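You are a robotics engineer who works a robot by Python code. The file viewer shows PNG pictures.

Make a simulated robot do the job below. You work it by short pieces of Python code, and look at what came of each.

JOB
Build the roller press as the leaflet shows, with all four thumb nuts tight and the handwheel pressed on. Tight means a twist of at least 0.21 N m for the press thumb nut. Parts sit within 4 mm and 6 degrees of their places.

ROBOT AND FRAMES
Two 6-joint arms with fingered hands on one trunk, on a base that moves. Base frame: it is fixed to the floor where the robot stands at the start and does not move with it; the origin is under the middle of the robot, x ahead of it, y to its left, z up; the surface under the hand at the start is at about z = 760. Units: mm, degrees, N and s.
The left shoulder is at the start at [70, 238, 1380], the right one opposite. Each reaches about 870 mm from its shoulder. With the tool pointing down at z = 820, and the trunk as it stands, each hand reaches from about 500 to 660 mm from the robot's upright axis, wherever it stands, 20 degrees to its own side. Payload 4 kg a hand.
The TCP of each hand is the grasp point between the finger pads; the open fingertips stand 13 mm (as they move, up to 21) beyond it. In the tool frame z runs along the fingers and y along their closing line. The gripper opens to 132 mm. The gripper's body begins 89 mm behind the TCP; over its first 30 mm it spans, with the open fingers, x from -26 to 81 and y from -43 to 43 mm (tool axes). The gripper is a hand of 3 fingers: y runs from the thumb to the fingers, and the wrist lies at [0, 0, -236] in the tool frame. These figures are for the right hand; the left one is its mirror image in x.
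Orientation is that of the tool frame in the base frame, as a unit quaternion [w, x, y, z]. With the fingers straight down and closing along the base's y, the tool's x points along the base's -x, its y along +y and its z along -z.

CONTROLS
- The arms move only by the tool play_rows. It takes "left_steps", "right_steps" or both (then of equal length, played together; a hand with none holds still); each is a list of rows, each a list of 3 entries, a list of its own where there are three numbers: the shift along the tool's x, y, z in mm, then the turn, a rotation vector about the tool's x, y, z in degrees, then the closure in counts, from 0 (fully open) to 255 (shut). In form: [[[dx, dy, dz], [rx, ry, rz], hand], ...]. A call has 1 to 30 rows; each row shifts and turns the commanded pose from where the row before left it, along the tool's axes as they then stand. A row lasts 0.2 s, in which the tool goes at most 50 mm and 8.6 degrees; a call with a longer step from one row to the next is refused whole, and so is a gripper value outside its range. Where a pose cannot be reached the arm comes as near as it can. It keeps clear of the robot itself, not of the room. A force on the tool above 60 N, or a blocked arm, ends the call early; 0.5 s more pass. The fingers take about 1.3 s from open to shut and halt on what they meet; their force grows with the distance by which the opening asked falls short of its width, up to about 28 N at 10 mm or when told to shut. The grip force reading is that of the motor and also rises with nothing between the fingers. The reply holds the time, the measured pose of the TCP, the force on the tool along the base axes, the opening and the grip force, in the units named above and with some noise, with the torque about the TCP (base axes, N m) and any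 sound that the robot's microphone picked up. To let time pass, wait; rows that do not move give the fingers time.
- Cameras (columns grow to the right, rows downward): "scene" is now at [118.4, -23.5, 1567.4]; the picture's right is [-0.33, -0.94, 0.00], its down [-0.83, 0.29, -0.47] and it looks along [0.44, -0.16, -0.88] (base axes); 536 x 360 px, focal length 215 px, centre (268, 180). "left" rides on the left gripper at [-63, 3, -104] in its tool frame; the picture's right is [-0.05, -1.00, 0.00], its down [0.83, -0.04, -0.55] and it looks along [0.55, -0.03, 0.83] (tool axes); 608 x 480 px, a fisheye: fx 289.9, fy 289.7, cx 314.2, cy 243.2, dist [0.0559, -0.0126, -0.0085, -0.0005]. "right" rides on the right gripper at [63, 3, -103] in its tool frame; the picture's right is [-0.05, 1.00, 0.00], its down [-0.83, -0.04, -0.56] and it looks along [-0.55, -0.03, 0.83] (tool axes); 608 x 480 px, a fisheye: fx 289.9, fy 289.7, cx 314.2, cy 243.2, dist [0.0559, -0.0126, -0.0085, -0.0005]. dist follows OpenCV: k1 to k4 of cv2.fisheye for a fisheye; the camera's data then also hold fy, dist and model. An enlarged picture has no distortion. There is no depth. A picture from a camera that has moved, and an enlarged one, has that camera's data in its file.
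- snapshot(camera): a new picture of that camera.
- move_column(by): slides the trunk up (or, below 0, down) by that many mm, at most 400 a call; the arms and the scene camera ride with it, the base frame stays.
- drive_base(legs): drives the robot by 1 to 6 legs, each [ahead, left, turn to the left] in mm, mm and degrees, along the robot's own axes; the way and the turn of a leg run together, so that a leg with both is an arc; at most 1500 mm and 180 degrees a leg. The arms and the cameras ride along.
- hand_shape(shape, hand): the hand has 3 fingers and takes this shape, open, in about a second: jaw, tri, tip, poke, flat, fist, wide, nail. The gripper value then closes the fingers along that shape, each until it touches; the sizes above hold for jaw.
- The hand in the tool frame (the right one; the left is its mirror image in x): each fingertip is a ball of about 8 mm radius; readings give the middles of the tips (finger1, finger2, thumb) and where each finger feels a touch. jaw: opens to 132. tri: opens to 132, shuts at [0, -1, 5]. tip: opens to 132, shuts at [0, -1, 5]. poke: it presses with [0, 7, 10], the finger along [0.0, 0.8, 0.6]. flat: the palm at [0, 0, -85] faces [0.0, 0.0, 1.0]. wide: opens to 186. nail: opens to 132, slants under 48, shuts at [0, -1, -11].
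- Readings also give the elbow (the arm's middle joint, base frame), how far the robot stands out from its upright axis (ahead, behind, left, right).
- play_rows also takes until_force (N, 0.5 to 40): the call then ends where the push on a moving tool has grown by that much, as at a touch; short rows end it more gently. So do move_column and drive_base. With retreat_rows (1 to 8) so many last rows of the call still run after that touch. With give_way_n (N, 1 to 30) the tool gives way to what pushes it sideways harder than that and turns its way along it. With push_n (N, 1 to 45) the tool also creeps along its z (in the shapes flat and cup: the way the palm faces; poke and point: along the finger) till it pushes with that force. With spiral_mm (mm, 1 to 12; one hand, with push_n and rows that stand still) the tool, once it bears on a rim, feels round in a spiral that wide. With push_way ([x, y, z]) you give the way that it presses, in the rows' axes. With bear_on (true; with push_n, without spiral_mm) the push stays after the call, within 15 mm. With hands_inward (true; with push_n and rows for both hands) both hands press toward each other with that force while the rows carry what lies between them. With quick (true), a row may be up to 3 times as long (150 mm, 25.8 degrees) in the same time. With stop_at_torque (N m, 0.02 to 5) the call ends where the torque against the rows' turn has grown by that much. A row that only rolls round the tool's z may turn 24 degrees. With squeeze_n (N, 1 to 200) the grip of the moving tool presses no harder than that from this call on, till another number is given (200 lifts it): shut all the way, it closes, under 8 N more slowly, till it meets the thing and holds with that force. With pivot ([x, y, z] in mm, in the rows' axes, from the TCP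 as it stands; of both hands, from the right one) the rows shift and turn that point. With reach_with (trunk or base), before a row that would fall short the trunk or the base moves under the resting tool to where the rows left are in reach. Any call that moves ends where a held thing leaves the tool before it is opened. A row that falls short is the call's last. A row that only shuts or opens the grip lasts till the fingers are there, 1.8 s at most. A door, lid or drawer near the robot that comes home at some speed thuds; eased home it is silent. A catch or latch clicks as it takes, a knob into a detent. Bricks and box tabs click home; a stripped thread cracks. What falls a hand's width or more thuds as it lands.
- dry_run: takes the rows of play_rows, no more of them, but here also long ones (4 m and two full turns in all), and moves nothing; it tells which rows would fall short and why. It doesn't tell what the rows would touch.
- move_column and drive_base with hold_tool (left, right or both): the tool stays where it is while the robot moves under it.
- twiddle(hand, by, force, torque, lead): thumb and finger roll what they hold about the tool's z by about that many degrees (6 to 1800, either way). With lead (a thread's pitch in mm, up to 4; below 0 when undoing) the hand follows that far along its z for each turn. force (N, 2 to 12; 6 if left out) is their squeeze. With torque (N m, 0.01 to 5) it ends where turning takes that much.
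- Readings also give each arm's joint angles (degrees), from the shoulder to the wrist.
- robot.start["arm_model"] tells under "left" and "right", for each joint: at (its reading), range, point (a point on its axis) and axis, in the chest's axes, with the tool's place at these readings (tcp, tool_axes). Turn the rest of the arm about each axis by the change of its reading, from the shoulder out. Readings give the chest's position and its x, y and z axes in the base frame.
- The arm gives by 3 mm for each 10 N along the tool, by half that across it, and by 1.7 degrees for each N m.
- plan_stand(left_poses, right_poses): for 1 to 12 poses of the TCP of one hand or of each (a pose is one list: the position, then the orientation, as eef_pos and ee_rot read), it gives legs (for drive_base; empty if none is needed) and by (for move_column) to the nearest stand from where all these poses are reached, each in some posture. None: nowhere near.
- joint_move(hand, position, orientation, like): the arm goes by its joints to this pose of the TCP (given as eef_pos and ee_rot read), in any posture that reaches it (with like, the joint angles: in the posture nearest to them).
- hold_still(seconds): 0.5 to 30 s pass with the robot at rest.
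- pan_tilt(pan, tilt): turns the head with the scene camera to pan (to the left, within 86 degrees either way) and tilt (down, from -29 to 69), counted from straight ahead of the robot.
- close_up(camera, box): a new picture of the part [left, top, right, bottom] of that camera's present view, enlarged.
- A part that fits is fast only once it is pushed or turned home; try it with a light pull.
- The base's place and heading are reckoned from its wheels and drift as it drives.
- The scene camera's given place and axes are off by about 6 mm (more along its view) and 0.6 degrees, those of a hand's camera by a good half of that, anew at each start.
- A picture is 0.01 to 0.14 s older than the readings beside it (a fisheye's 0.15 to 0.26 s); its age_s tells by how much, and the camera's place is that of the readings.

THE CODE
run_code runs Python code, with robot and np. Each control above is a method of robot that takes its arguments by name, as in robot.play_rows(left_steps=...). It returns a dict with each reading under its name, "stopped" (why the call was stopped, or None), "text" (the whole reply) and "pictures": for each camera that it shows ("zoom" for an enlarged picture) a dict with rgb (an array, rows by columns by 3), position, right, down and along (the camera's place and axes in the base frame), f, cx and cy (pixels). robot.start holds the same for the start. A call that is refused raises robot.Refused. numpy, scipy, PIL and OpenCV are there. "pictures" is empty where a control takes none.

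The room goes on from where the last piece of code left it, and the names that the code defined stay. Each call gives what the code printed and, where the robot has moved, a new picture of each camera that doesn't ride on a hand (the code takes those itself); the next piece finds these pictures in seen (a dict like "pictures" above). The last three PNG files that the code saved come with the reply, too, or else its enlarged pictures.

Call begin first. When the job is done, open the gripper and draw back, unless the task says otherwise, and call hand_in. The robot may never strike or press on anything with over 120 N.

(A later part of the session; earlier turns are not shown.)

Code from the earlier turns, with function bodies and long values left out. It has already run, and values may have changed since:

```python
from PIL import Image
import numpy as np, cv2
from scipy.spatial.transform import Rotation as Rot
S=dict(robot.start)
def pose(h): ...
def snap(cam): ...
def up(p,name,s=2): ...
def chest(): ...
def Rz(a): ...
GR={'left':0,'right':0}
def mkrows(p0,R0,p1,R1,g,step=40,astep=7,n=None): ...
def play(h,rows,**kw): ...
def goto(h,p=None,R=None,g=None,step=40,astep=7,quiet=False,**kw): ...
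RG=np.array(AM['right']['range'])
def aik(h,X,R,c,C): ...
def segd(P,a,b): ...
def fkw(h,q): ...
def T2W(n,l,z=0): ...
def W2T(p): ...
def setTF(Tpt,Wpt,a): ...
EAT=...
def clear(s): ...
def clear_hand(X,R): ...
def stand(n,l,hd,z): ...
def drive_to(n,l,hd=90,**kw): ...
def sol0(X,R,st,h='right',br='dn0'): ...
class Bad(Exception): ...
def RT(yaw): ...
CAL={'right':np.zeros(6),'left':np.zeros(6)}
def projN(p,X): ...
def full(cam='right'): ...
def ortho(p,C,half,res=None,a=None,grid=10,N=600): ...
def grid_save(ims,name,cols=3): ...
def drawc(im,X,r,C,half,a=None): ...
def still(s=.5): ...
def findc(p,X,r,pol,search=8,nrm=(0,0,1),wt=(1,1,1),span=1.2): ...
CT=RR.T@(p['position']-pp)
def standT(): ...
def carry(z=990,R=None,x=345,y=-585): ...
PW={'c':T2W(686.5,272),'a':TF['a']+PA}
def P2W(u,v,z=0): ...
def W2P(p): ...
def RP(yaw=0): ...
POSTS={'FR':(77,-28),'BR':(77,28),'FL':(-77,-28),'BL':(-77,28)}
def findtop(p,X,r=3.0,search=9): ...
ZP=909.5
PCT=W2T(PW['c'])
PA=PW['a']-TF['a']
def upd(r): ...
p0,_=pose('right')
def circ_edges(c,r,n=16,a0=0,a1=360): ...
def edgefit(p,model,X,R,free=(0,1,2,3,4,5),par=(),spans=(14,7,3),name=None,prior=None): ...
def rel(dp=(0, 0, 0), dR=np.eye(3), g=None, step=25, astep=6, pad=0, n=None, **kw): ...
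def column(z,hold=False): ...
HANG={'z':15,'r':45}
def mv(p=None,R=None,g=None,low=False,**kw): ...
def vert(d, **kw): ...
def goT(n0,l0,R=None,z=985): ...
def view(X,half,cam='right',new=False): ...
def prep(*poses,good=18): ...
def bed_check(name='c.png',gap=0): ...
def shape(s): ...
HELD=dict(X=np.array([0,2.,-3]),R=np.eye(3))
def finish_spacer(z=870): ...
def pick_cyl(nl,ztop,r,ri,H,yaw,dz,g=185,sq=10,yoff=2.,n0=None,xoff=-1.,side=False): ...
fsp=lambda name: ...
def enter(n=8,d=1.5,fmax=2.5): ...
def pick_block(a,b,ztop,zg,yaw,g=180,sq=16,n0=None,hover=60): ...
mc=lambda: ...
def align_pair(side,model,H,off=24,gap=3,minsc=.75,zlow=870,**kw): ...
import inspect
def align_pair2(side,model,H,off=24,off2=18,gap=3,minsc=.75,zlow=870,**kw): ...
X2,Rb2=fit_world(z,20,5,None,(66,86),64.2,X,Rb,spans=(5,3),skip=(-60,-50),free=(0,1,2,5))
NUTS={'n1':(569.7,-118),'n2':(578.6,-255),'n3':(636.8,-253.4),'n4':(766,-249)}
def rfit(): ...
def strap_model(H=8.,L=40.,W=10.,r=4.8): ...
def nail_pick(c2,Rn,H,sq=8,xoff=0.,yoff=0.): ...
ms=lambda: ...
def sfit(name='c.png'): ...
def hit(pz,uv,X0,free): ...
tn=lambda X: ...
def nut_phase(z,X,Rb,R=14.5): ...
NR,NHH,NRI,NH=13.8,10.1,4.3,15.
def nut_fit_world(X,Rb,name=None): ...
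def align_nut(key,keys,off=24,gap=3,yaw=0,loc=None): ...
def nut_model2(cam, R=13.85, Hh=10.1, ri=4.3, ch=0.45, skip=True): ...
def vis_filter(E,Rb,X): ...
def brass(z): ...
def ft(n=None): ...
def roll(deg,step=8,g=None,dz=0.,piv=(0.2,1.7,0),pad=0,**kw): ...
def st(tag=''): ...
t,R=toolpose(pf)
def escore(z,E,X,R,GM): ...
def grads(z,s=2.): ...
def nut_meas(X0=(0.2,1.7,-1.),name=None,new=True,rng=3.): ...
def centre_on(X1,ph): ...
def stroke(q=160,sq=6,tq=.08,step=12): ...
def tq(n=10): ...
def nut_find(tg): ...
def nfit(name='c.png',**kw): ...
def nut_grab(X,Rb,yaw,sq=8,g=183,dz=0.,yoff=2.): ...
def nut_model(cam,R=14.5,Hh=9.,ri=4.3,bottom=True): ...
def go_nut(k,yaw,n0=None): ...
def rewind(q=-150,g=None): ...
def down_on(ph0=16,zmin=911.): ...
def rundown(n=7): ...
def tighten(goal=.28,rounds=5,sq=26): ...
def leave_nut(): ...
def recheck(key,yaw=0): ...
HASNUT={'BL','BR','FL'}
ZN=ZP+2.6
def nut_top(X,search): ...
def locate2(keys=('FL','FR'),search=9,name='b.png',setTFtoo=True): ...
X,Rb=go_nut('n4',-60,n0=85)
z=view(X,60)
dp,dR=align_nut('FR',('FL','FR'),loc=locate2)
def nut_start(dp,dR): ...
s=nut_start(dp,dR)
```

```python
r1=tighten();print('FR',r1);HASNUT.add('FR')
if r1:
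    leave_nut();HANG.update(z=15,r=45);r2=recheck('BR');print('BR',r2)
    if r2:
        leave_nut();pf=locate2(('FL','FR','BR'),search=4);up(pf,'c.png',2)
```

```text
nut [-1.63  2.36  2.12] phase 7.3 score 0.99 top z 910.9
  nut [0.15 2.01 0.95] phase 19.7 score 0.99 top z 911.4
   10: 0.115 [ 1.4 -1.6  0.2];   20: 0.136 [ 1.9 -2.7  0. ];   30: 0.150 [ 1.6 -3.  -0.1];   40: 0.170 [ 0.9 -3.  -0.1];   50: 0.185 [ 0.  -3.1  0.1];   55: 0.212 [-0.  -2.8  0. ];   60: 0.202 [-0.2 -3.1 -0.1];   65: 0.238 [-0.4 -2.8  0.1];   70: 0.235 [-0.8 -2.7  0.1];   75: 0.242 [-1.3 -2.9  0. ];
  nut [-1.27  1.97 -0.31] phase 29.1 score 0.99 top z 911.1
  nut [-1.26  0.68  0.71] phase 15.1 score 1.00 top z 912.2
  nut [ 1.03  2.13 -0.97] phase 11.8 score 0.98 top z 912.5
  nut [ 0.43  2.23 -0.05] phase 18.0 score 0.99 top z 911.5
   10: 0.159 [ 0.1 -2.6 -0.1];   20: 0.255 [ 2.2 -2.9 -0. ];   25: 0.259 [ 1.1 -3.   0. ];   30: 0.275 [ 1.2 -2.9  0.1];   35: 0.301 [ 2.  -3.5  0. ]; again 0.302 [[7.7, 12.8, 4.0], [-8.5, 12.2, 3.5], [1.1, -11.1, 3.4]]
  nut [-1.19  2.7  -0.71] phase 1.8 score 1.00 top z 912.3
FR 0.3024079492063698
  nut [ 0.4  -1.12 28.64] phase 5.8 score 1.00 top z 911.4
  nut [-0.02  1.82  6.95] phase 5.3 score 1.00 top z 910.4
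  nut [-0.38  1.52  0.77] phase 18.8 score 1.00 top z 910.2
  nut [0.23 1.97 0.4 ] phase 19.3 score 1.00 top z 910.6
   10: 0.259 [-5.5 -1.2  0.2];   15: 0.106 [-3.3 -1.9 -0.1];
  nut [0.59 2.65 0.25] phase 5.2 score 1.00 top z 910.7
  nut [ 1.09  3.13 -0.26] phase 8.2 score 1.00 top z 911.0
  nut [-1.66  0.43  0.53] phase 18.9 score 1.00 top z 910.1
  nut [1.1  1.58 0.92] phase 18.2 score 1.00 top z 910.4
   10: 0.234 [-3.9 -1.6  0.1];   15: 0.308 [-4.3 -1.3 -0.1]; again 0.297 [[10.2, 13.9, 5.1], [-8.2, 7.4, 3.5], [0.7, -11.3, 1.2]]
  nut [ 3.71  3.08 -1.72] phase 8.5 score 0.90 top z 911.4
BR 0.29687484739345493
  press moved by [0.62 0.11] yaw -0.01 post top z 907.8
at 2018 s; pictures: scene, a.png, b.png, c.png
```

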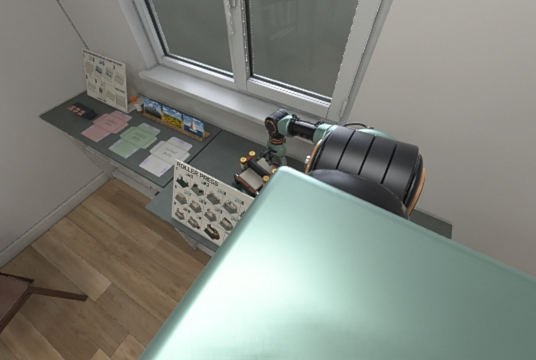

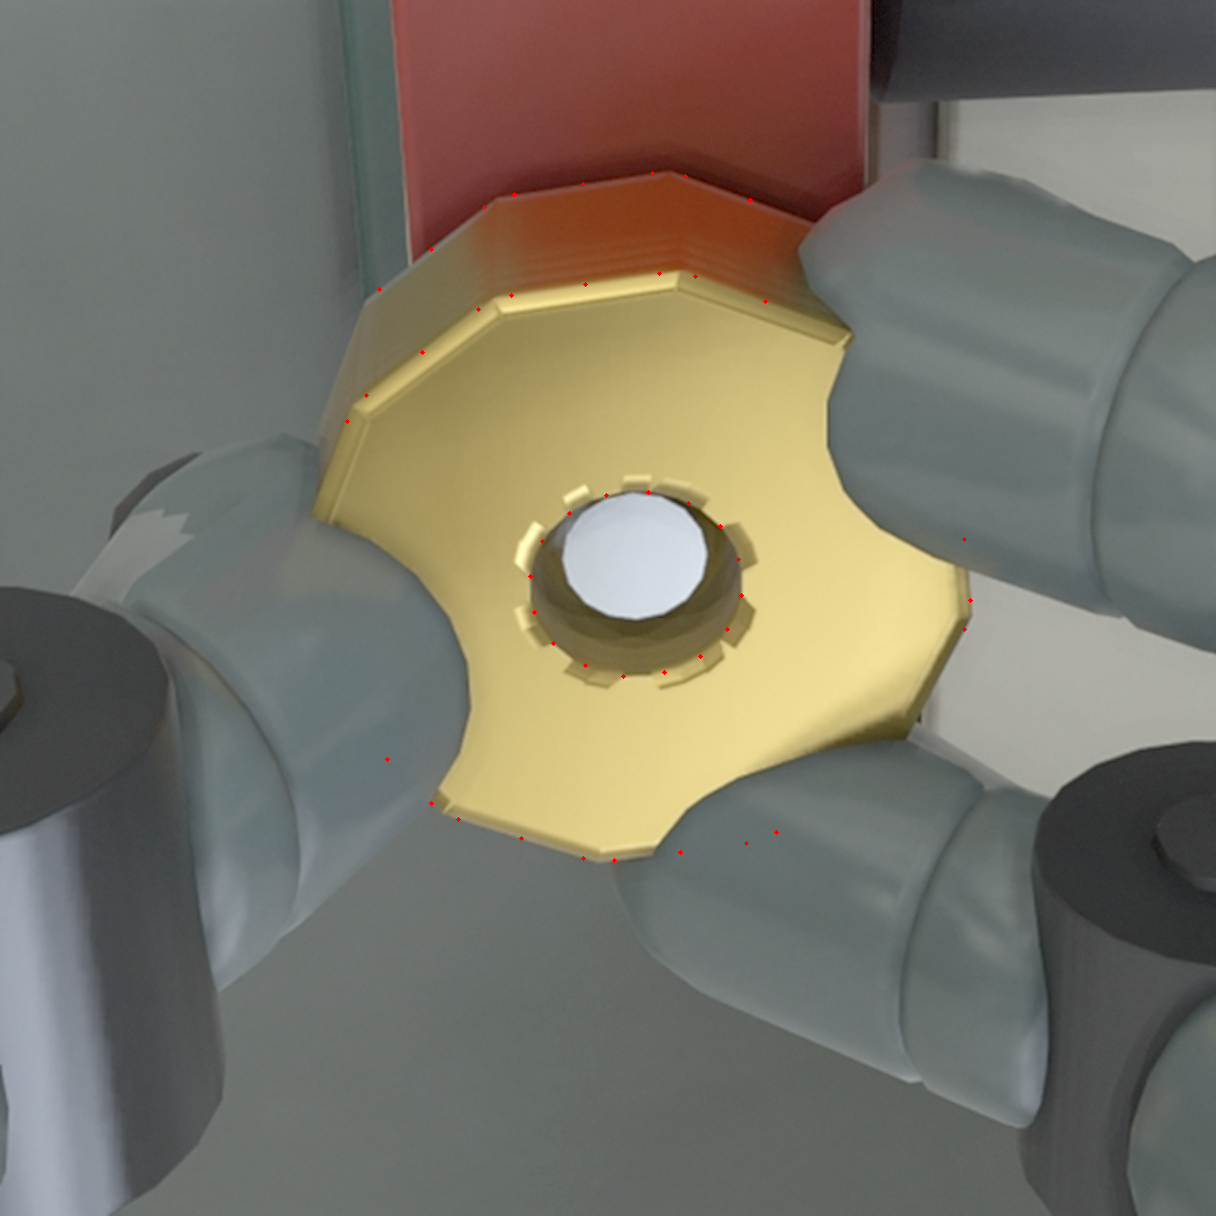

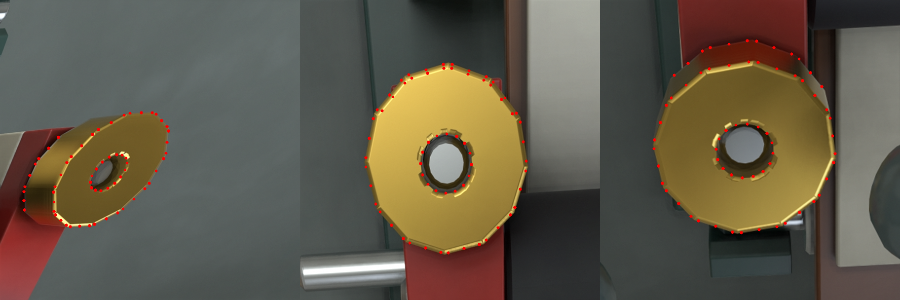

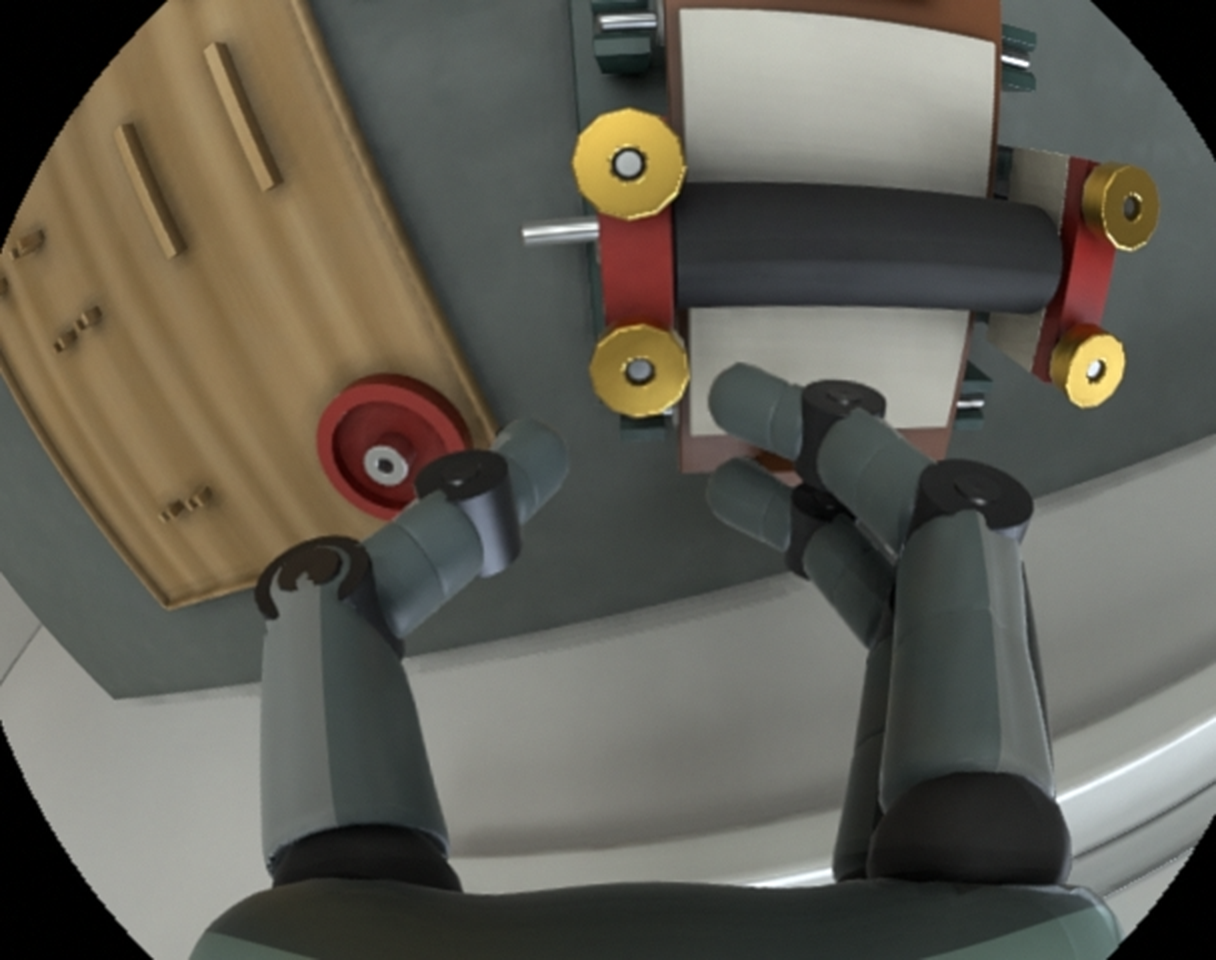

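```python
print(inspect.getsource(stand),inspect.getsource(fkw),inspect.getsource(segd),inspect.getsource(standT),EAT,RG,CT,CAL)
HANG.update(z=15,r=45)
a=P2W(135,20,930);mv(np.r_[a[:2],955],RP(0),quiet=True);prep((a,RP(0)));mv(a,RP(0),low=True);still()
pf=locate2(('FL','FR','BR'),search=4,name='b.png');zS=view(P2W(108,0,820),25);up(zS,'b.png',1.5)
goT(95,-320,RT(0));shape('jaw')
WC=T2W(749.8,17,780);a=WC+[0,0,80];mid=np.r_[a[:2],920];prep((mid,RT(0)),good=8);mv(mid,RT(0),quiet=True);prep((a,RT(0)));mv(a,RT(0));still()
pf=full();zW1=view(WC,58);up(zW1,'a.png',2);up(pf,'c.png',1.5)
```

```text
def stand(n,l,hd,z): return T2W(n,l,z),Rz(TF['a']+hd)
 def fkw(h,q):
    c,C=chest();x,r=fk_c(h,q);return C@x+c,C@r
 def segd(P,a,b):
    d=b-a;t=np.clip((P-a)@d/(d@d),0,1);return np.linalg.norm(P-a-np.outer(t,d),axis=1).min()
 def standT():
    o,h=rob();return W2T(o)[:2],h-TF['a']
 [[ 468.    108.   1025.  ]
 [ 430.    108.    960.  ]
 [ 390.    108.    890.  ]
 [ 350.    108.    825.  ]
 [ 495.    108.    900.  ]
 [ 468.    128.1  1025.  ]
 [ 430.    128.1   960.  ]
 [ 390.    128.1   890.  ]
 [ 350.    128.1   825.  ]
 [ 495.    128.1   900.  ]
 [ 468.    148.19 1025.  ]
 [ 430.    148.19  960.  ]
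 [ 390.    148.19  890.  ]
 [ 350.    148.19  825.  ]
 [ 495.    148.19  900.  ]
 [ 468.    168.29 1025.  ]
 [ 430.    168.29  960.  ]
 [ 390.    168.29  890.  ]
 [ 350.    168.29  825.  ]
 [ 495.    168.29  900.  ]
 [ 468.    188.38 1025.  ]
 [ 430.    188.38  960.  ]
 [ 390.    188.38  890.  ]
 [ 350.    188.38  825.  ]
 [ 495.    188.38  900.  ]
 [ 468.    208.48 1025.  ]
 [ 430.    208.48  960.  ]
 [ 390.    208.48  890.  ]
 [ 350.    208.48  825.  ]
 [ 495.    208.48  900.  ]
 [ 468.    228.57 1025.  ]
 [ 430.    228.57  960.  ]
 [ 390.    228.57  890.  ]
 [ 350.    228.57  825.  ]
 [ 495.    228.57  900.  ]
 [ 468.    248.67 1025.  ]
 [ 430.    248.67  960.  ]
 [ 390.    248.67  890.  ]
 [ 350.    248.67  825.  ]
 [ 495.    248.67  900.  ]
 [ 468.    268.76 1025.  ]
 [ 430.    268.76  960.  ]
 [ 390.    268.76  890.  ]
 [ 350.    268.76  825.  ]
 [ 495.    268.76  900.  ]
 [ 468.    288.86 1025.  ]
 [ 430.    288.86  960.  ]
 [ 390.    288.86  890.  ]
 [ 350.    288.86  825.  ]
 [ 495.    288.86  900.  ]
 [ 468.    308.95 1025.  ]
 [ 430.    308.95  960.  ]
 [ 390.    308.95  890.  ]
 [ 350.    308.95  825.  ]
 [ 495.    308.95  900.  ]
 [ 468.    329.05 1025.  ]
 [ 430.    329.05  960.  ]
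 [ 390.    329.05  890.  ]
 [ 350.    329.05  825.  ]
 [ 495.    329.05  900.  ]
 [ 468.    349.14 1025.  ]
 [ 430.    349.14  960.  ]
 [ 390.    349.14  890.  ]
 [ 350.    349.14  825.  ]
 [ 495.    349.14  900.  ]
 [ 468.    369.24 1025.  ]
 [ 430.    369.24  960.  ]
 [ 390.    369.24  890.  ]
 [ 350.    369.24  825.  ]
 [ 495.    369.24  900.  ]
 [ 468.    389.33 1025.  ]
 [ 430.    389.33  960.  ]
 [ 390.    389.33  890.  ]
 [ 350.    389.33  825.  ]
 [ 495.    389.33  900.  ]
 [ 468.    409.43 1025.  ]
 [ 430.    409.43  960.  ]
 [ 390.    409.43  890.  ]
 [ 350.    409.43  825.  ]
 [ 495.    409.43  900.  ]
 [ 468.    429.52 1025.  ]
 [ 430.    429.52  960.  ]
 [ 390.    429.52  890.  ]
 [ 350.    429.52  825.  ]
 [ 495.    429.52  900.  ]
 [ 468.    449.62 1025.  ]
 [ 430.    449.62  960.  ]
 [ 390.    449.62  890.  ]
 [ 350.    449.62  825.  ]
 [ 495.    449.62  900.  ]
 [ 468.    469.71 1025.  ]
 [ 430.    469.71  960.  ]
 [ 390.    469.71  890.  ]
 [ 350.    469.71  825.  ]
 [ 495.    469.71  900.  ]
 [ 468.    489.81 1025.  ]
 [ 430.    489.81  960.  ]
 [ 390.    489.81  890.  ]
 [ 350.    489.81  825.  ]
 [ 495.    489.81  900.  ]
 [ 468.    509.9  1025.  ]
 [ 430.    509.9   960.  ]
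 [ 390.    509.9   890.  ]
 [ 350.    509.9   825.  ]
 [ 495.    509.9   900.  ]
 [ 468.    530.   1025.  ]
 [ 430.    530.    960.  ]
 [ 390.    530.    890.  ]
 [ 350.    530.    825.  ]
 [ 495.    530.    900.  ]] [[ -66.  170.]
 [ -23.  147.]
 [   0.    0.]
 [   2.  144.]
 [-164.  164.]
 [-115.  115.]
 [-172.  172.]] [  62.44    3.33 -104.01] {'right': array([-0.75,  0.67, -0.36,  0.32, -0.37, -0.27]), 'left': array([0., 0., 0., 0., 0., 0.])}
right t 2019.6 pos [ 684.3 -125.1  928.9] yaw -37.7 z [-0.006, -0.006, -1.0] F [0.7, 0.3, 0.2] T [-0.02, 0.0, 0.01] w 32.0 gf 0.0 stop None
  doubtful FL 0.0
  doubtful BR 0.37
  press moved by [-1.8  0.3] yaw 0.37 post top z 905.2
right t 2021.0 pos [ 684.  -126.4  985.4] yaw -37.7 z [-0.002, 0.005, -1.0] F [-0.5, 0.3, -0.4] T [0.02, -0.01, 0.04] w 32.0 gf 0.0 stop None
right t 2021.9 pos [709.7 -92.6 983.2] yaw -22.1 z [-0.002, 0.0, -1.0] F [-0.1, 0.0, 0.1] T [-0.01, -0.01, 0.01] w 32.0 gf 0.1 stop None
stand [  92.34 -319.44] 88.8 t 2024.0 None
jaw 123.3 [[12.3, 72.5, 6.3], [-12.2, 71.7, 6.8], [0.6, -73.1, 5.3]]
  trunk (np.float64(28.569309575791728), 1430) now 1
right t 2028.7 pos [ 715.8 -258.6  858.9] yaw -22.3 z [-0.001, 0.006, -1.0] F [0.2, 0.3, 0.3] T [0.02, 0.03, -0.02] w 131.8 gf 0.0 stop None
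at 2029 s; pictures: scene, b.png, a.png, c.png
```

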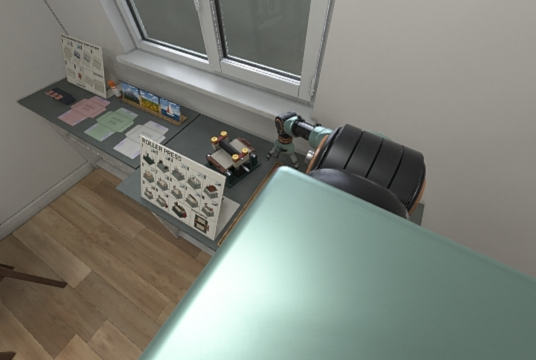

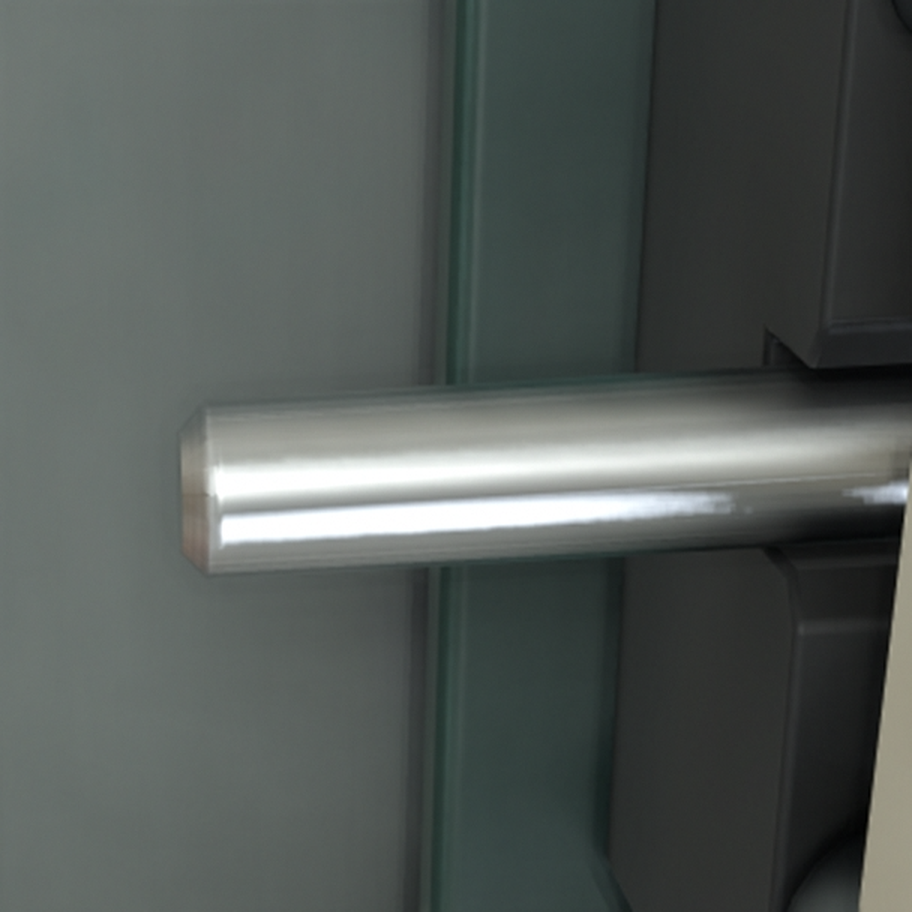

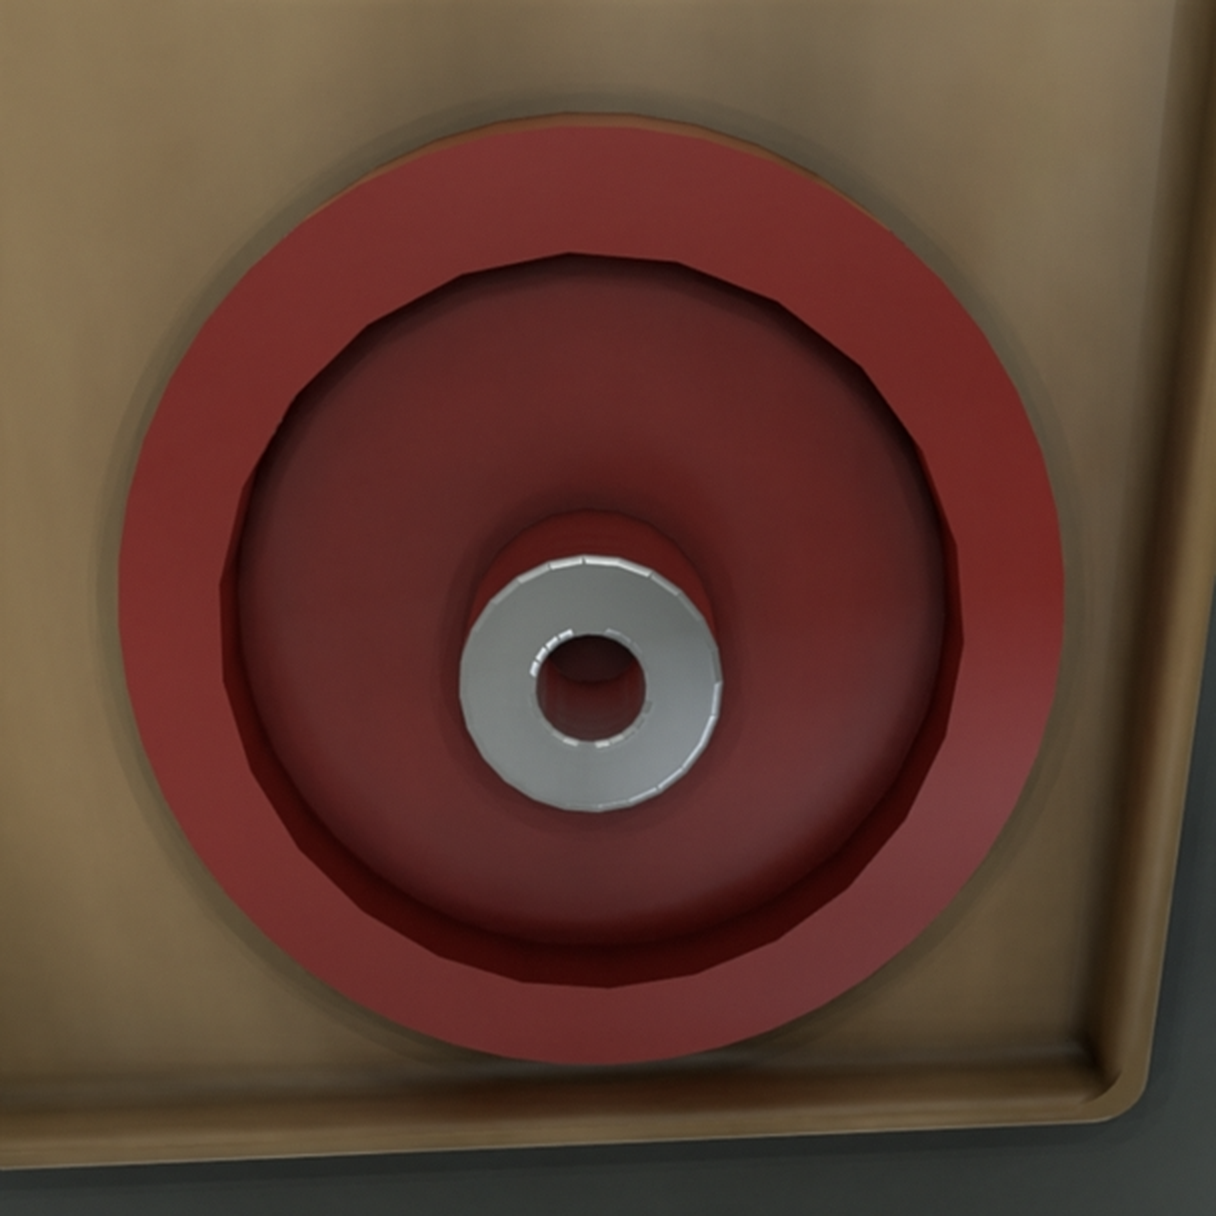

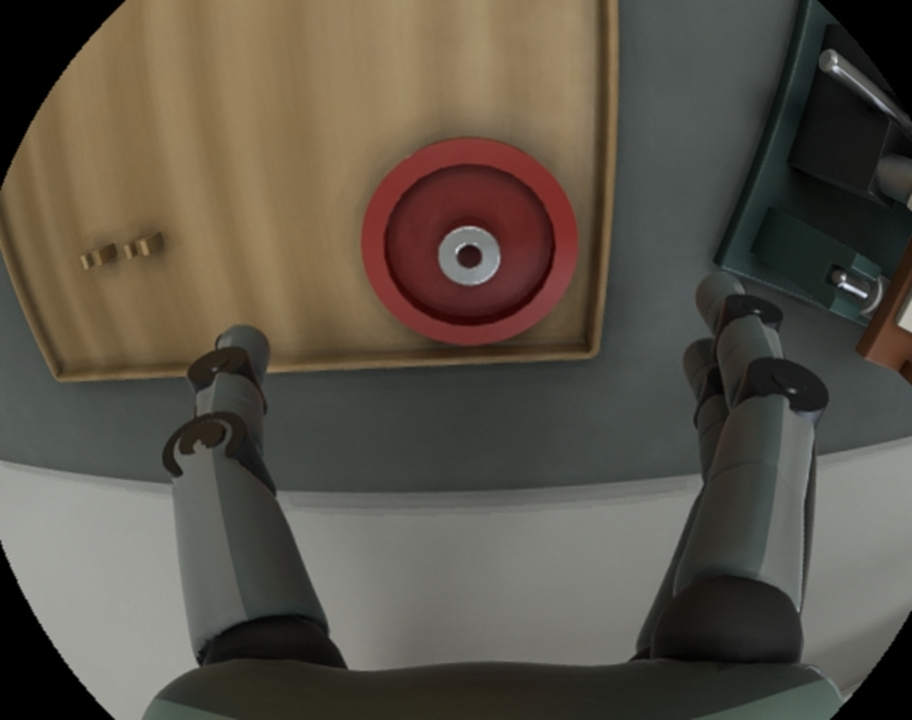

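```python
pfW1=pf
Rn=RT(-70);b=T2W(720,-25,850);prep((b,Rn));mv(b,Rn);still();pf=full();zW2=view(WC,60)
def tri2(z1_,z2_,X,r,pol,search=6):
    c1,r1,e1=findc(z1_,X,r,pol,search);c2,r2,e2=findc(z2_,X,r,pol,search+3);o1=z1_['position'];o2=z2_['position']
    d1=c1-o1;d2=c2-o2;k=np.linalg.lstsq(np.c_[d1,-d2],o2-o1,rcond=None)[0];P1=o1+k[0]*d1;P2=o2+k[1]*d2;print(W2T(P1),W2T(P2),r1*k[0],r2*k[1],e1,e2);return (P1+P2)/2
Hc=tri2(zW1,zW2,T2W(749.8,17,794),12.5,-1)
def wheel_model(cam,R=48.,Ri=37.,Hr=16.,Hh=12.,rh=12.5,rb=5.3,back=True):
    # origin: middle of the rim's hub-side face; z points to the back of the wheel
    E=circ_edges((0,0,0),R,40)+circ_edges((0,0,0),Ri,30)+circ_edges((0,0,-Hh),rh,24)+circ_edges((0,0,-Hh),rb,12)
    D=np.hypot(cam[0],cam[1]);a0=np.arctan2(cam[1],cam[0])
    if back and D>R*1.3:
        da=np.arccos(R/D)*.75;E+=circ_edges((0,0,Hr),R,14,np.degrees(a0-da),np.degrees(a0+da))
    return E
R0=RT(0);X0=Hc-[0,0,12];cam=R0.T@(zW2['position']-X0)
# the hub face is fixed by the two views; the rim's level follows from the oblique view
def wm(R,Ri,Hr,Hh,rh,rb): return [(P+[0,0,Hh],t) for P,t in wheel_model(cam,R,Ri,Hr,Hh,rh,rb)]
X,Rb,par,e=edgefit(zW2,wm,Hc,R0,free=(0,1),par=(48,37,16,12,12.5,5.3),spans=(24,14,7,4,3),name='c.png');print(W2T(X),par,e)
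```

```text
right t 2031.5 pos [ 673.  -289.3  851.2] yaw -92.1 z [-0.003, -0.003, -1.0] F [-0.1, 0.1, -0.7] T [-0.02, 0.0, 0.0] w 131.8 gf 0.1 stop None
[743.58  15.86 805.46] [744.27  15.38 805.71] 11.821618472849238 11.72981761365333 0.0373264272942011 0.035592637389881915
[744.35  15.46 805.58] [43.81 34.47 16.    7.66 11.78  4.93] 0.2415801033100026
at 2032 s; pictures: scene, c.png
```

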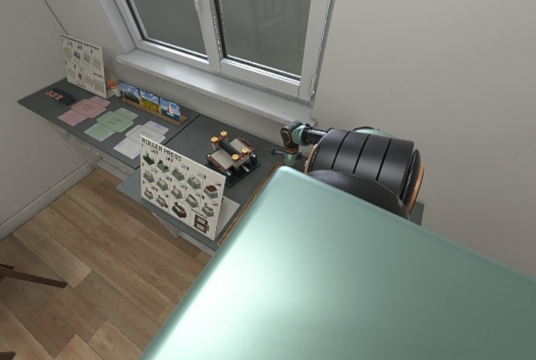

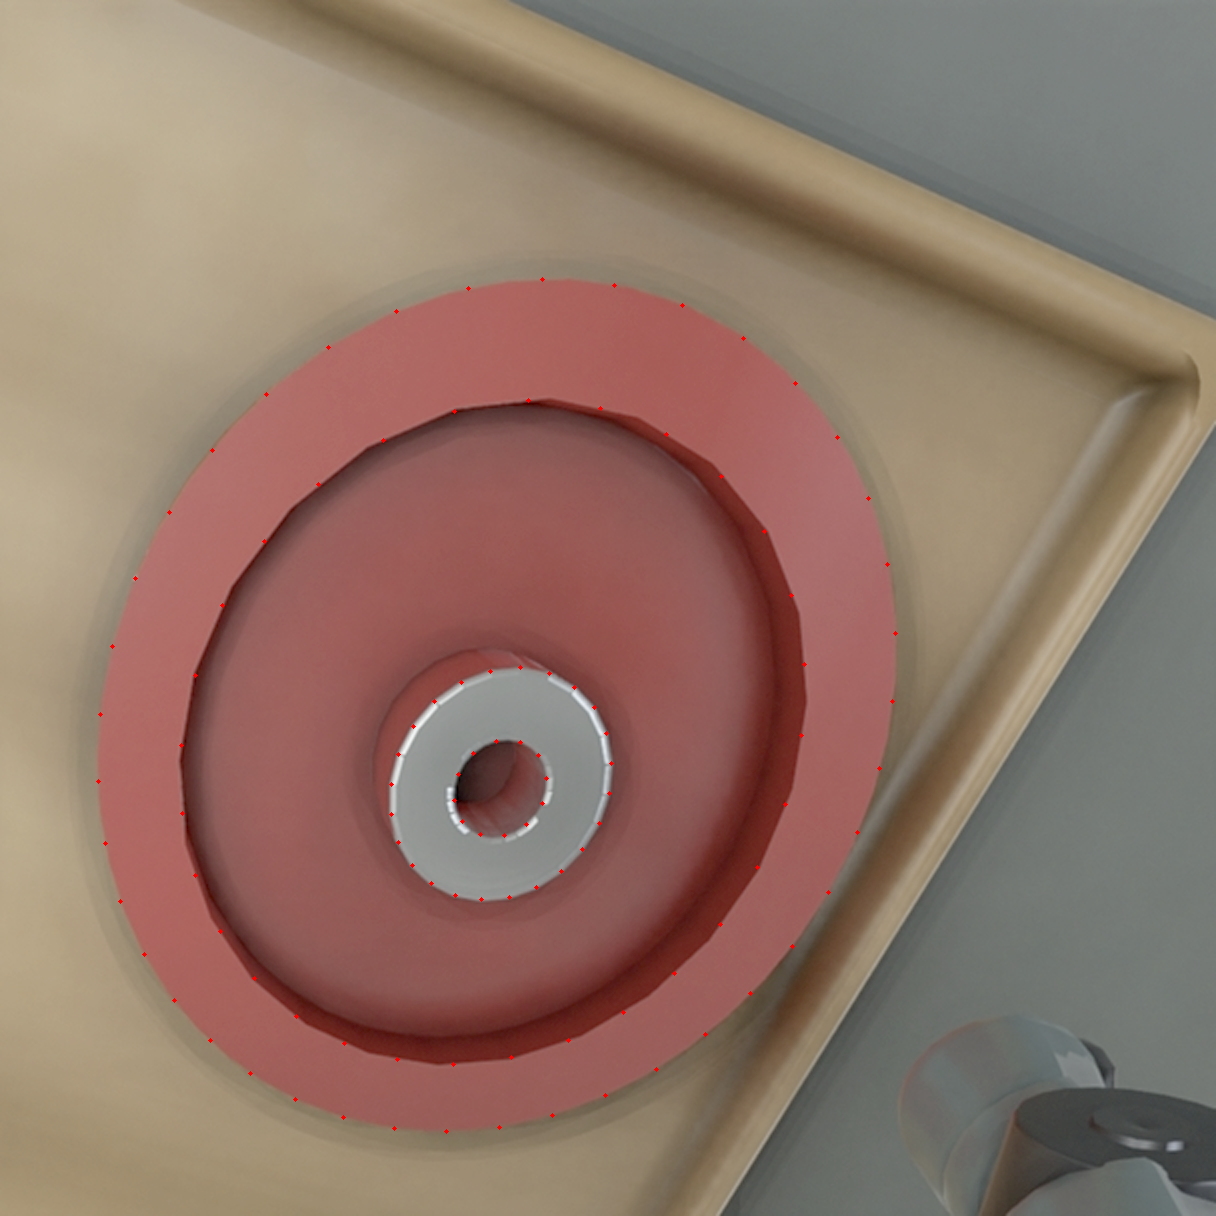

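```python
def Rins(phi=15,roll=0):
    # tool z toward -u, pitched down by phi; tool x up for roll 0
    eu=P2W(1,0,0)-P2W(0,0,0);z=-eu*np.cos(np.radians(phi))+np.array([0,0,-np.sin(np.radians(phi))]);x=np.array([0,0,1.]);x=x-z*(x@z);x/=np.linalg.norm(x)
    return np.c_[x,np.cross(z,x),z]@Rz(roll)
def n0max(hd):
    a=np.radians(hd);return 345-max(abs(c*np.cos(a)-s*np.sin(a)) for c in(250,-245) for s in(220,-220))
def qm2(s):
    q=s['q'];mg=np.minimum(q-RG[:,0],RG[:,1]-q);mg[2]=99;mg[3]=min(q[3]-22,144-q[3]);mg[1]=min(mg[1],88-q[1]) if q[1]<90 else min(mg[1],q[1]-92);return min(mg.min(),abs(q[5])-5)
def bestsol(h,poses,stt):
    b=(-99,None,None)
    for br in('dn0','dn1','up0','up1'):
        m=99
        for X,R in poses:
            s=sol0(X,R,stt,h,br)
            if s is None: m=-99;break
            m=min(m,qm2(s),clear(s)/3,(s['E'][2]-880)/3)
        if m>b[0]: b=(m,br,s['q'].round())
    return b
for phi in(0,15):
  for hd in(90,60,30,0,-20):
    n0=min(95,n0max(hd));res=[]
    for l0 in range(-700,400,40):
        for z in range(1050,1495,40):
            b=bestsol('right',[(P2W(125,0,820),Rins(phi)),(P2W(175,0,820),Rins(phi))],stand(n0,l0,hd,z));res.append((b[0],l0,z,b[1],b[2]))
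    r=max(res,key=lambda r:r[0]);print(phi,hd,round(n0),r)
print('left pick')
for hd in(30,0,-30,-60,-90):
    n0=min(95,n0max(hd));res=[]
    for l0 in range(-700,600,40):
        for z in range(1050,1495,40):
            b=max((bestsol('left',[(T2W(750,17,788),RT(y)),(T2W(750,17,860),RT(y))],stand(n0,l0,hd,z)) for y in(-90,90)),key=lambda b:b[0]);res.append((b[0],l0,z,b[1],b[2]))
    r=max(res,key=lambda r:r[0]);print(hd,round(n0),r)
```

```text
0 90 95 (np.float64(36.41128610950096), -260, 1330, 'dn1', array([-29.,  31.,   0.,  64.,  37.,  50.,  94.]))
0 60 29 (np.float64(40.990147901791175), -60, 1290, 'dn1', array([-21.,  35.,   0.,  66.,  -0.,  49., 123.]))
0 30 18 (np.float64(28.03306133015144), 100, 1250, 'dn0', array([  2.,  29.,   0.,  60., 135., -63., -27.]))
0 0 95 (np.float64(22.695704688005954), 180, 1250, 'dn0', array([ 20.,   8.,   0.,  48., 101., -81., -22.]))
0 -20 35 (np.float64(-0.6422787788740152), 260, 1050, 'dn0', array([ 52.,  -5.,   0.,  33.,  87., -90.,  -5.]))
15 90 95 (np.float64(32.61601117801282), -180, 1410, 'dn1', array([-33.,  29.,   0.,  58.,  31.,  45., 101.]))
15 60 29 (np.float64(34.30597580279918), -20, 1370, 'dn1', array([-21.,  35.,   0.,  59., -13.,  44., 131.]))
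15 30 18 (np.float64(41.071891857220585), 100, 1290, 'dn0', array([  1.,  30.,   0.,  66., 118., -55., -14.]))
15 0 95 (np.float64(29.232017697136996), 300, 1250, 'dn0', array([ 19.,  21.,   0.,  56.,  96., -83., -12.]))
15 -20 35 (np.float64(10.859980352015555), 260, 1090, 'dn0', array([ 51.,  -6.,   0.,  39.,  71., -90.,  -0.]))
left pick
30 18 (-99, -700, 1050, None, None)
0 95 (np.float64(11.946180406142602), -300, 1210, 'dn0', array([  55.,    8.,    0.,   48.,    5., -103.,   -6.]))
-30 18 (np.float64(18.80987436333109), -300, 1050, 'up0', array([-38., 125.,   0.,  62., 137., -71.,   6.]))
-60 29 (np.float64(23.06831127754529), -20, 1370, 'dn0', array([-13.,  63.,   0.,  70.,  69., -69.,  41.]))
-90 95 (np.float64(25.479625434706037), 380, 1330, 'dn0', array([ -3.,  63.,   0.,  67.,  66., -77.,  69.]))
at 2032 s; pictures: none, as the robot has not moved
```

```python
for n in(750,700,650):
    res=[]
    for l0 in range(-500,0,25):
        for z in range(1150,1495,20):
            b=max((bestsol('left',[(T2W(n,0,790),RT(y)),(T2W(n,0,870),RT(y))],stand(92,l0,0,z)) for y in(0,-90,90)),key=lambda b:b[0]);res.append((b[0],l0,z,b[1],b[2]))
    print(n,max(res,key=lambda r:r[0]))
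def Rfrom(z,x):
    z=np.array(z,float);z/=np.linalg.norm(z);x=np.array(x,float);x=x-z*(x@z);x/=np.linalg.norm(x);return np.c_[x,np.cross(z,x),z]
# hand-over in the chest frame
stt=(np.zeros(3),np.eye(3));res=[]
for x in range(350,620,30):
  for dz in range(-400,-100,40):
    for y in(-50,0,50):
        c=np.array([x,y,dz],float)
        RL=Rfrom([0,-1,0],[0,0,-1]);RR=Rfrom([0,np.cos(.2),-np.sin(.2)],[0,0,1])
        def bs(h,ps):
            b=(-99,None,None)
            for br in('dn0','dn1'):
                ss=[sol0(X,R,stt,h,br) for X,R in ps]
                if any(s is None for s in ss): continue
                m=min(qm2(s) for s in ss)
                if m>b[0]: b=(m,br,ss[0]['q'].round())
            return b
        a=bs('left',[(c+[0,16,0],RL),(c+[0,90,0],RL)]);b=bs('right',[(c,RR),(c-[0,100,0],RR)]);res.append((min(a[0],b[0]),c,a,b))
res.sort(key=lambda r:-r[0])
for r in res[:6]: print(r)
print('brace')
for l0 in(100,150,200,250,300):
    for z in(1250,1300,1350,1400):
        stt2=stand(92,l0,0,z);r=bestsol('right',[(P2W(125,0,820),Rins(12)),(P2W(175,0,820),Rins(12))],stt2)
        l=max((bestsol('left',[(P2W(-97,0,885),RP(y)@Rot.from_rotvec([0,0,0]).as_matrix()),(P2W(-110,0,885),RP(y))],stt2) for y in(0,90,-90)),key=lambda b:b[0])
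        print(l0,z,round(r[0]),r[1],'|',round(l[0]),l[1],l[2])
```

```text
750 (np.float64(11.39365250784109), -325, 1210, 'dn0', array([  56.,    9.,    0.,   47.,    5., -103.,   84.]))
700 (np.float64(16.726804282058964), -325, 1310, 'dn0', array([ 40.,  10.,   0.,  58.,   8., -98.,  85.]))
650 (np.float64(21.130695726416405), -275, 1390, 'dn0', array([ 28.,   4.,   0.,  65.,   4., -92.,  88.]))
(np.float64(22.05318150609336), array([ 410.,    0., -400.]), (np.float64(22.236461943043892), 'dn0', array([  1.,   2.,   0.,  79.,  92., -90., -10.])), (np.float64(22.05318150609336), 'dn0', array([ -0.,  -1.,   0.,  90.,  78., -90.,  -1.])))
(np.float64(22.030899113636952), array([ 440.,    0., -360.]), (np.float64(22.719231119946244), 'dn0', array([  5.,   2.,   0.,  82.,  92., -90.,  -3.])), (np.float64(22.030899113636952), 'dn0', array([  5.,  -1.,   0.,  91.,  78., -91.,   6.])))
(np.float64(22.03028364694279), array([ 470.,    0., -320.]), (np.float64(22.939808678827063), 'dn0', array([ 10.,   2.,   0.,  83.,  92., -90.,   3.])), (np.float64(22.03028364694279), 'dn0', array([ 11.,  -1.,   0.,  91.,  78., -92.,  11.])))
(np.float64(21.961745120330914), array([ 380.,    0., -400.]), (np.float64(23.348870949387702), 'dn0', array([ -4.,   2.,   0.,  85.,  92., -90.,  -9.])), (np.float64(21.961745120330914), 'dn0', array([ -6.,  -1.,   0.,  95.,  78., -90.,  -1.])))
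(np.float64(21.925524913962846), array([ 410.,    0., -360.]), (np.float64(24.018497149016582), 'dn0', array([ -0.,   2.,   0.,  88.,  92., -90.,  -2.])), (np.float64(21.925524913962846), 'dn0', array([ -1.,  -1.,   0.,  97.,  78., -91.,   6.])))
(np.float64(21.914970841447087), array([ 440.,    0., -320.]), (np.float64(24.39741540876686), 'dn0', array([  5.,   2.,   0.,  90.,  92., -90.,   5.])), (np.float64(21.914970841447087), 'dn0', array([  5.,  -1.,   0.,  98.,  78., -93.,  13.])))
brace
100 1250 16 dn0 | -10 dn0 [  46.    4.    0.   62.    3. -108.   73.]
100 1300 17 dn0 | 2 dn0 [  44.    4.    0.   57.    3. -101.   73.]
100 1350 -99 None | 14 dn0 [ 44.   4.   0.  48.   3. -92.  72.]
100 1400 -99 None | 12 dn0 [ 47.   3.   0.  34.   2. -80.  72.]
150 1250 22 dn0 | -10 dn0 [  46.   -2.    0.   63.   -1. -108.   76.]
150 1300 21 dn0 | 2 dn0 [  44.   -2.    0.   57.   -1. -101.   76.]
150 1350 -99 None | 14 dn0 [ 44.  -2.   0.  48.  -1. -92.  76.]
150 1400 -99 None | 12 dn0 [ 46.  -1.   0.  34.  -1. -81.  76.]
200 1250 26 dn0 | -8 dn0 [  46.   -7.    0.   61.   -5. -108.   79.]
200 1300 20 dn0 | 3 dn0 [  44.   -7.    0.   55.   -5. -100.   79.]
200 1350 -99 None | 15 dn0 [ 44.  -7.   0.  47.  -5. -91.  79.]
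200 1400 -99 None | 9 dn0 [ 48.  -6.   0.  31.  -4. -79.  80.]
250 1250 28 dn0 | -6 dn0 [  47.  -13.    0.   58.   -9. -106.   82.]
250 1300 16 dn0 | 6 dn0 [ 46. -12.   0.  52.  -9. -98.  82.]
250 1350 -99 None | 10 dn0 [ 46. -11.   0.  42.  -8. -89.  83.]
250 1400 -99 None | 0 dn0 [ 52. -11.   0.  22.  -7. -75.  85.]
300 1250 29 dn0 | -2 dn0 [  50.  -18.    0.   52.  -12. -103.   86.]
300 1300 4 dn0 | 5 dn0 [ 49. -17.   0.  45. -11. -95.  87.]
300 1350 -99 None | 6 dn0 [ 50. -16.   0.  33. -10. -85.  88.]
300 1400 -99 None | -99 None None
at 2032 s; pictures: none, as the robot has not moved
```

```python
def near_sol(h,X,R,q,stt=None):
    ss=aik(h,X,R,*(stt or chest()))
    return min(ss,key=lambda s:np.abs(s['q']-q).sum()) if ss else None
def chk2(h,p0,R0,p1,R1,stt=None,q=None,n=24):
    q=np.array(S[h+'_joint angles'],float) if q is None else q;rv=Rot.from_matrix(R0.T@R1).as_rotvec();mm=99;cc=999;jump=0
    for t in np.linspace(0,1,n+1):
        X=p0+(p1-p0)*t;R=R0@Rot.from_rotvec(rv*t).as_matrix();s=near_sol(h,X,R,q,stt)
        if s is None: return -99,0,999,q
        if t>0: jump=max(jump,np.abs(s['q']-q).max())
        q=s['q'];mm=min(mm,qm2(s));cc=min(cc,clear(s),clear_hand(X,R@np.diag([-1,1,1]) if h=='left' else R))
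    return mm,cc,jump,q
def mv2(h,p=None,R=None,g=None,mmin=3,cmin=12,**kw):
    p0,R0=pose(h);p=p0 if p is None else np.array(p,float);R=R0 if R is None else R
    mm,cc,jump,q=chk2(h,p0,R0,p,R)
    if mm<mmin or cc<cmin or jump>25: raise Bad('margin %.1f clear %.0f jump %.0f q %s'%(mm,cc,jump,q.round()))
    return goto(h,p,R,g,**kw)
def rel2(h,dp=(0,0,0),dR=np.eye(3),g=None,step=25,astep=6,pad=0,n=None,mmin=2,**kw):
    p0,R0=pose(h);mm,cc,jump,q=chk2(h,p0,R0,p0+R0@np.array(dp,float),R0@dR,n=12)
    if mm<mmin or cc<8 or jump>25: raise Bad('margin %.1f clear %.0f jump %.0f q %s'%(mm,cc,jump,q.round()))
    g=GR[h] if g is None else g
    return play(h,mkrows(np.zeros(3),np.eye(3),dp,dR,g,step,astep,n)+[[[0,0,0],[0,0,0],int(g)]]*pad,**kw)
def C2W(p,R=None):
    c,C=chest();return c+C@np.array(p,float) if R is None else (c+C@np.array(p,float),C@R)
print(GR)
column(1490);mv(np.r_[pose('right')[0][:2],1020],quiet=True)
drive_to(0,-400)
# left: tool down, high in front
pL,RL0=pose('left');print(np.round(chest()[1].T@(pL-chest()[0])),np.round(chest()[1].T@RL0,2))
X,R=fkw('left',[15,10,0,90,0,-105,90]);print(np.round(chest()[1].T@(X-chest()[0])),np.round(chest()[1].T@R,2),chk2('left',pL,RL0,X,R))
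X2,R2=C2W([440,-230,-300],Rfrom([0,np.cos(.2),-np.sin(.2)],[0,0,1]));p0,R0=pose('right');print(S['right_joint angles'],chk2('right',p0,R0,X2,R2))
```

```text
{'left': 0, 'right': 0}
Traceback (most recent call last):
  File "code175", line 25, in <module>
    column(1490);mv(np.r_[pose('right')[0][:2],1020],quiet=True)
                 ~~^^^^^^^^^^^^^^^^^^^^^^^^^^^^^^^^^^^^^^^^^^^^^
  File "code54", line 20, in mv
    chk(p0,R0,p,R)
    ~~~^^^^^^^^^^^
  File "code24", line 7, in chk
    if s is None: raise Bad('no ik at %.2f'%t)
                  ^^^^^^^^^^^^^^^^^^^^^^^^^^^^
Bad: no ik at 0.92
at 2033 s; pictures: scene
```

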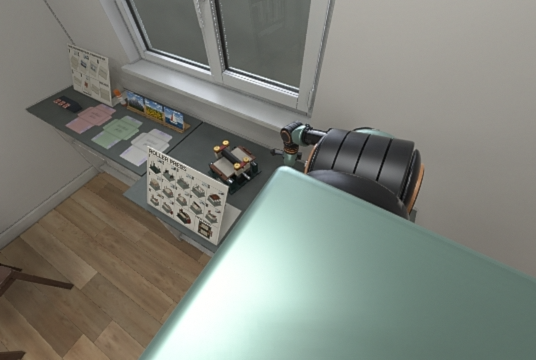

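```python
carry(1000,RT(-30))
drive_to(0,-400)
pL,RL0=pose('left');print(np.round(chest()[1].T@(pL-chest()[0])),np.round(chest()[1].T@RL0,2))
X,R=fkw('left',[15,10,0,90,0,-105,90]);print(np.round(chest()[1].T@(X-chest()[0])),np.round(chest()[1].T@R,2),chk2('left',pL,RL0,X,R))
X2,R2=C2W([440,-230,-300],Rfrom([0,np.cos(.2),-np.sin(.2)],[0,0,1]));p0,R0=pose('right');print(S['right_joint angles'],chk2('right',p0,R0,X2,R2))
```

```text
right t 2035.1 pos [ 654.2 -237.4 1001.2] yaw -51.6 z [0.002, -0.005, -1.0] F [-0.4, 0.7, -0.6] T [-0.06, 0.0, 0.0] w 131.8 gf 0.1 stop None
stand [   6.52 -400.67] 89.8 t 2037.2 None
[ 328.  302. -601.] [[-0.96  0.06  0.26]
 [ 0.09  0.99  0.11]
 [-0.25  0.13 -0.96]]
[ 489.  339. -475.] [[-1.   -0.05 -0.  ]
 [-0.04  0.98  0.17]
 [-0.01  0.17 -0.99]] (np.float64(10.213230906460808), np.float64(582.7354452393848), np.float64(2.1541086851101454), array([  15.03,   10.17,    0.  ,   89.93,    0.21, -104.79,   90.04]))
[-19.3, 66.6, 0.0, 86.0, 67.6, -69.3, 24.8] (np.float64(15.314837614256305), np.float64(40.39185941710791), np.float64(5.032666655346759), array([  6.34,  37.39,   0.  ,  86.4 , 115.88, -92.83,   2.97]))
at 2037 s; pictures: scene
```

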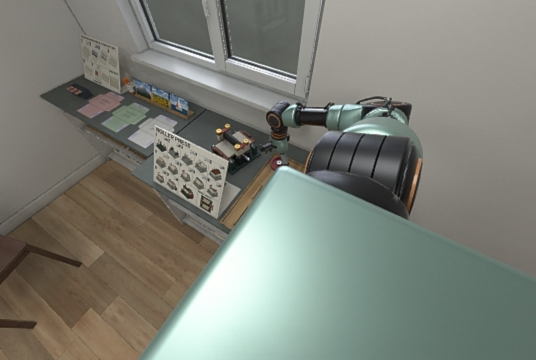

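```python
drive_to(0,-470)
X2,R2=C2W([440,-230,-300],Rfrom([0,np.cos(.2),-np.sin(.2)],[0,0,1]));mv2('right',X2,R2)
mv2('left',*fkw('left',[10,10,0,90,0,-95,90]))
XL,RL=C2W([440,200,-300],Rfrom([0,-1,0],[0,0,-1]));p0,R0=pose('left');print(chk2('left',p0,R0,XL,RL))
mv2('left',XL,RL);print(S['left_joint angles'],S['right_joint angles'],S['stands out'])
upd(robot.drive_base(legs=[[0,0,-40]]));upd(robot.pan_tilt(pan=-80,tilt=35));up(snap('scene'),'a.png',2)
upd(robot.pan_tilt(pan=-35,tilt=45))
```

```text
stand [  -0.2  -470.07] 89.9 t 2038.9 None
right t 2042.3 pos [ 216.2 -106.4 1187.4] yaw -21.6 z [-0.912, 0.361, -0.195] F [-1.2, -0.1, 0.3] T [0.0, 0.0, 0.01] w 131.8 gf 0.0 stop None
left t 2044.5 pos [-293.4  151.6  977.6] yaw 69.9 z [-0.125, 0.146, -0.981] F [-1.6, 0.2, 0.1] T [-0.02, 0.0, -0.01] w 132.2 gf 0.0 stop None
(np.float64(20.64972676494928), np.float64(610.9118907208456), np.float64(7.08226465367386), array([  6.25,  30.36,   0.  ,  81.93, 120.11, -94.07,  -0.72]))
left t 2048.7 pos [-181.7   54.  1189.1] yaw -22.0 z [0.927, -0.375, 0.0] F [-0.5, 0.2, -1.3] T [-0.01, 0.02, 0.04] w 132.2 gf 0.1 stop None
[5.4, 30.8, 0.0, 83.1, 120.5, -93.8, -0.6] [5.3, 37.6, 0.0, 87.6, 116.3, -92.4, 3.0] [524.0, 264.0, 484.0, 517.0]
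at 2054 s; pictures: scene, a.png
```

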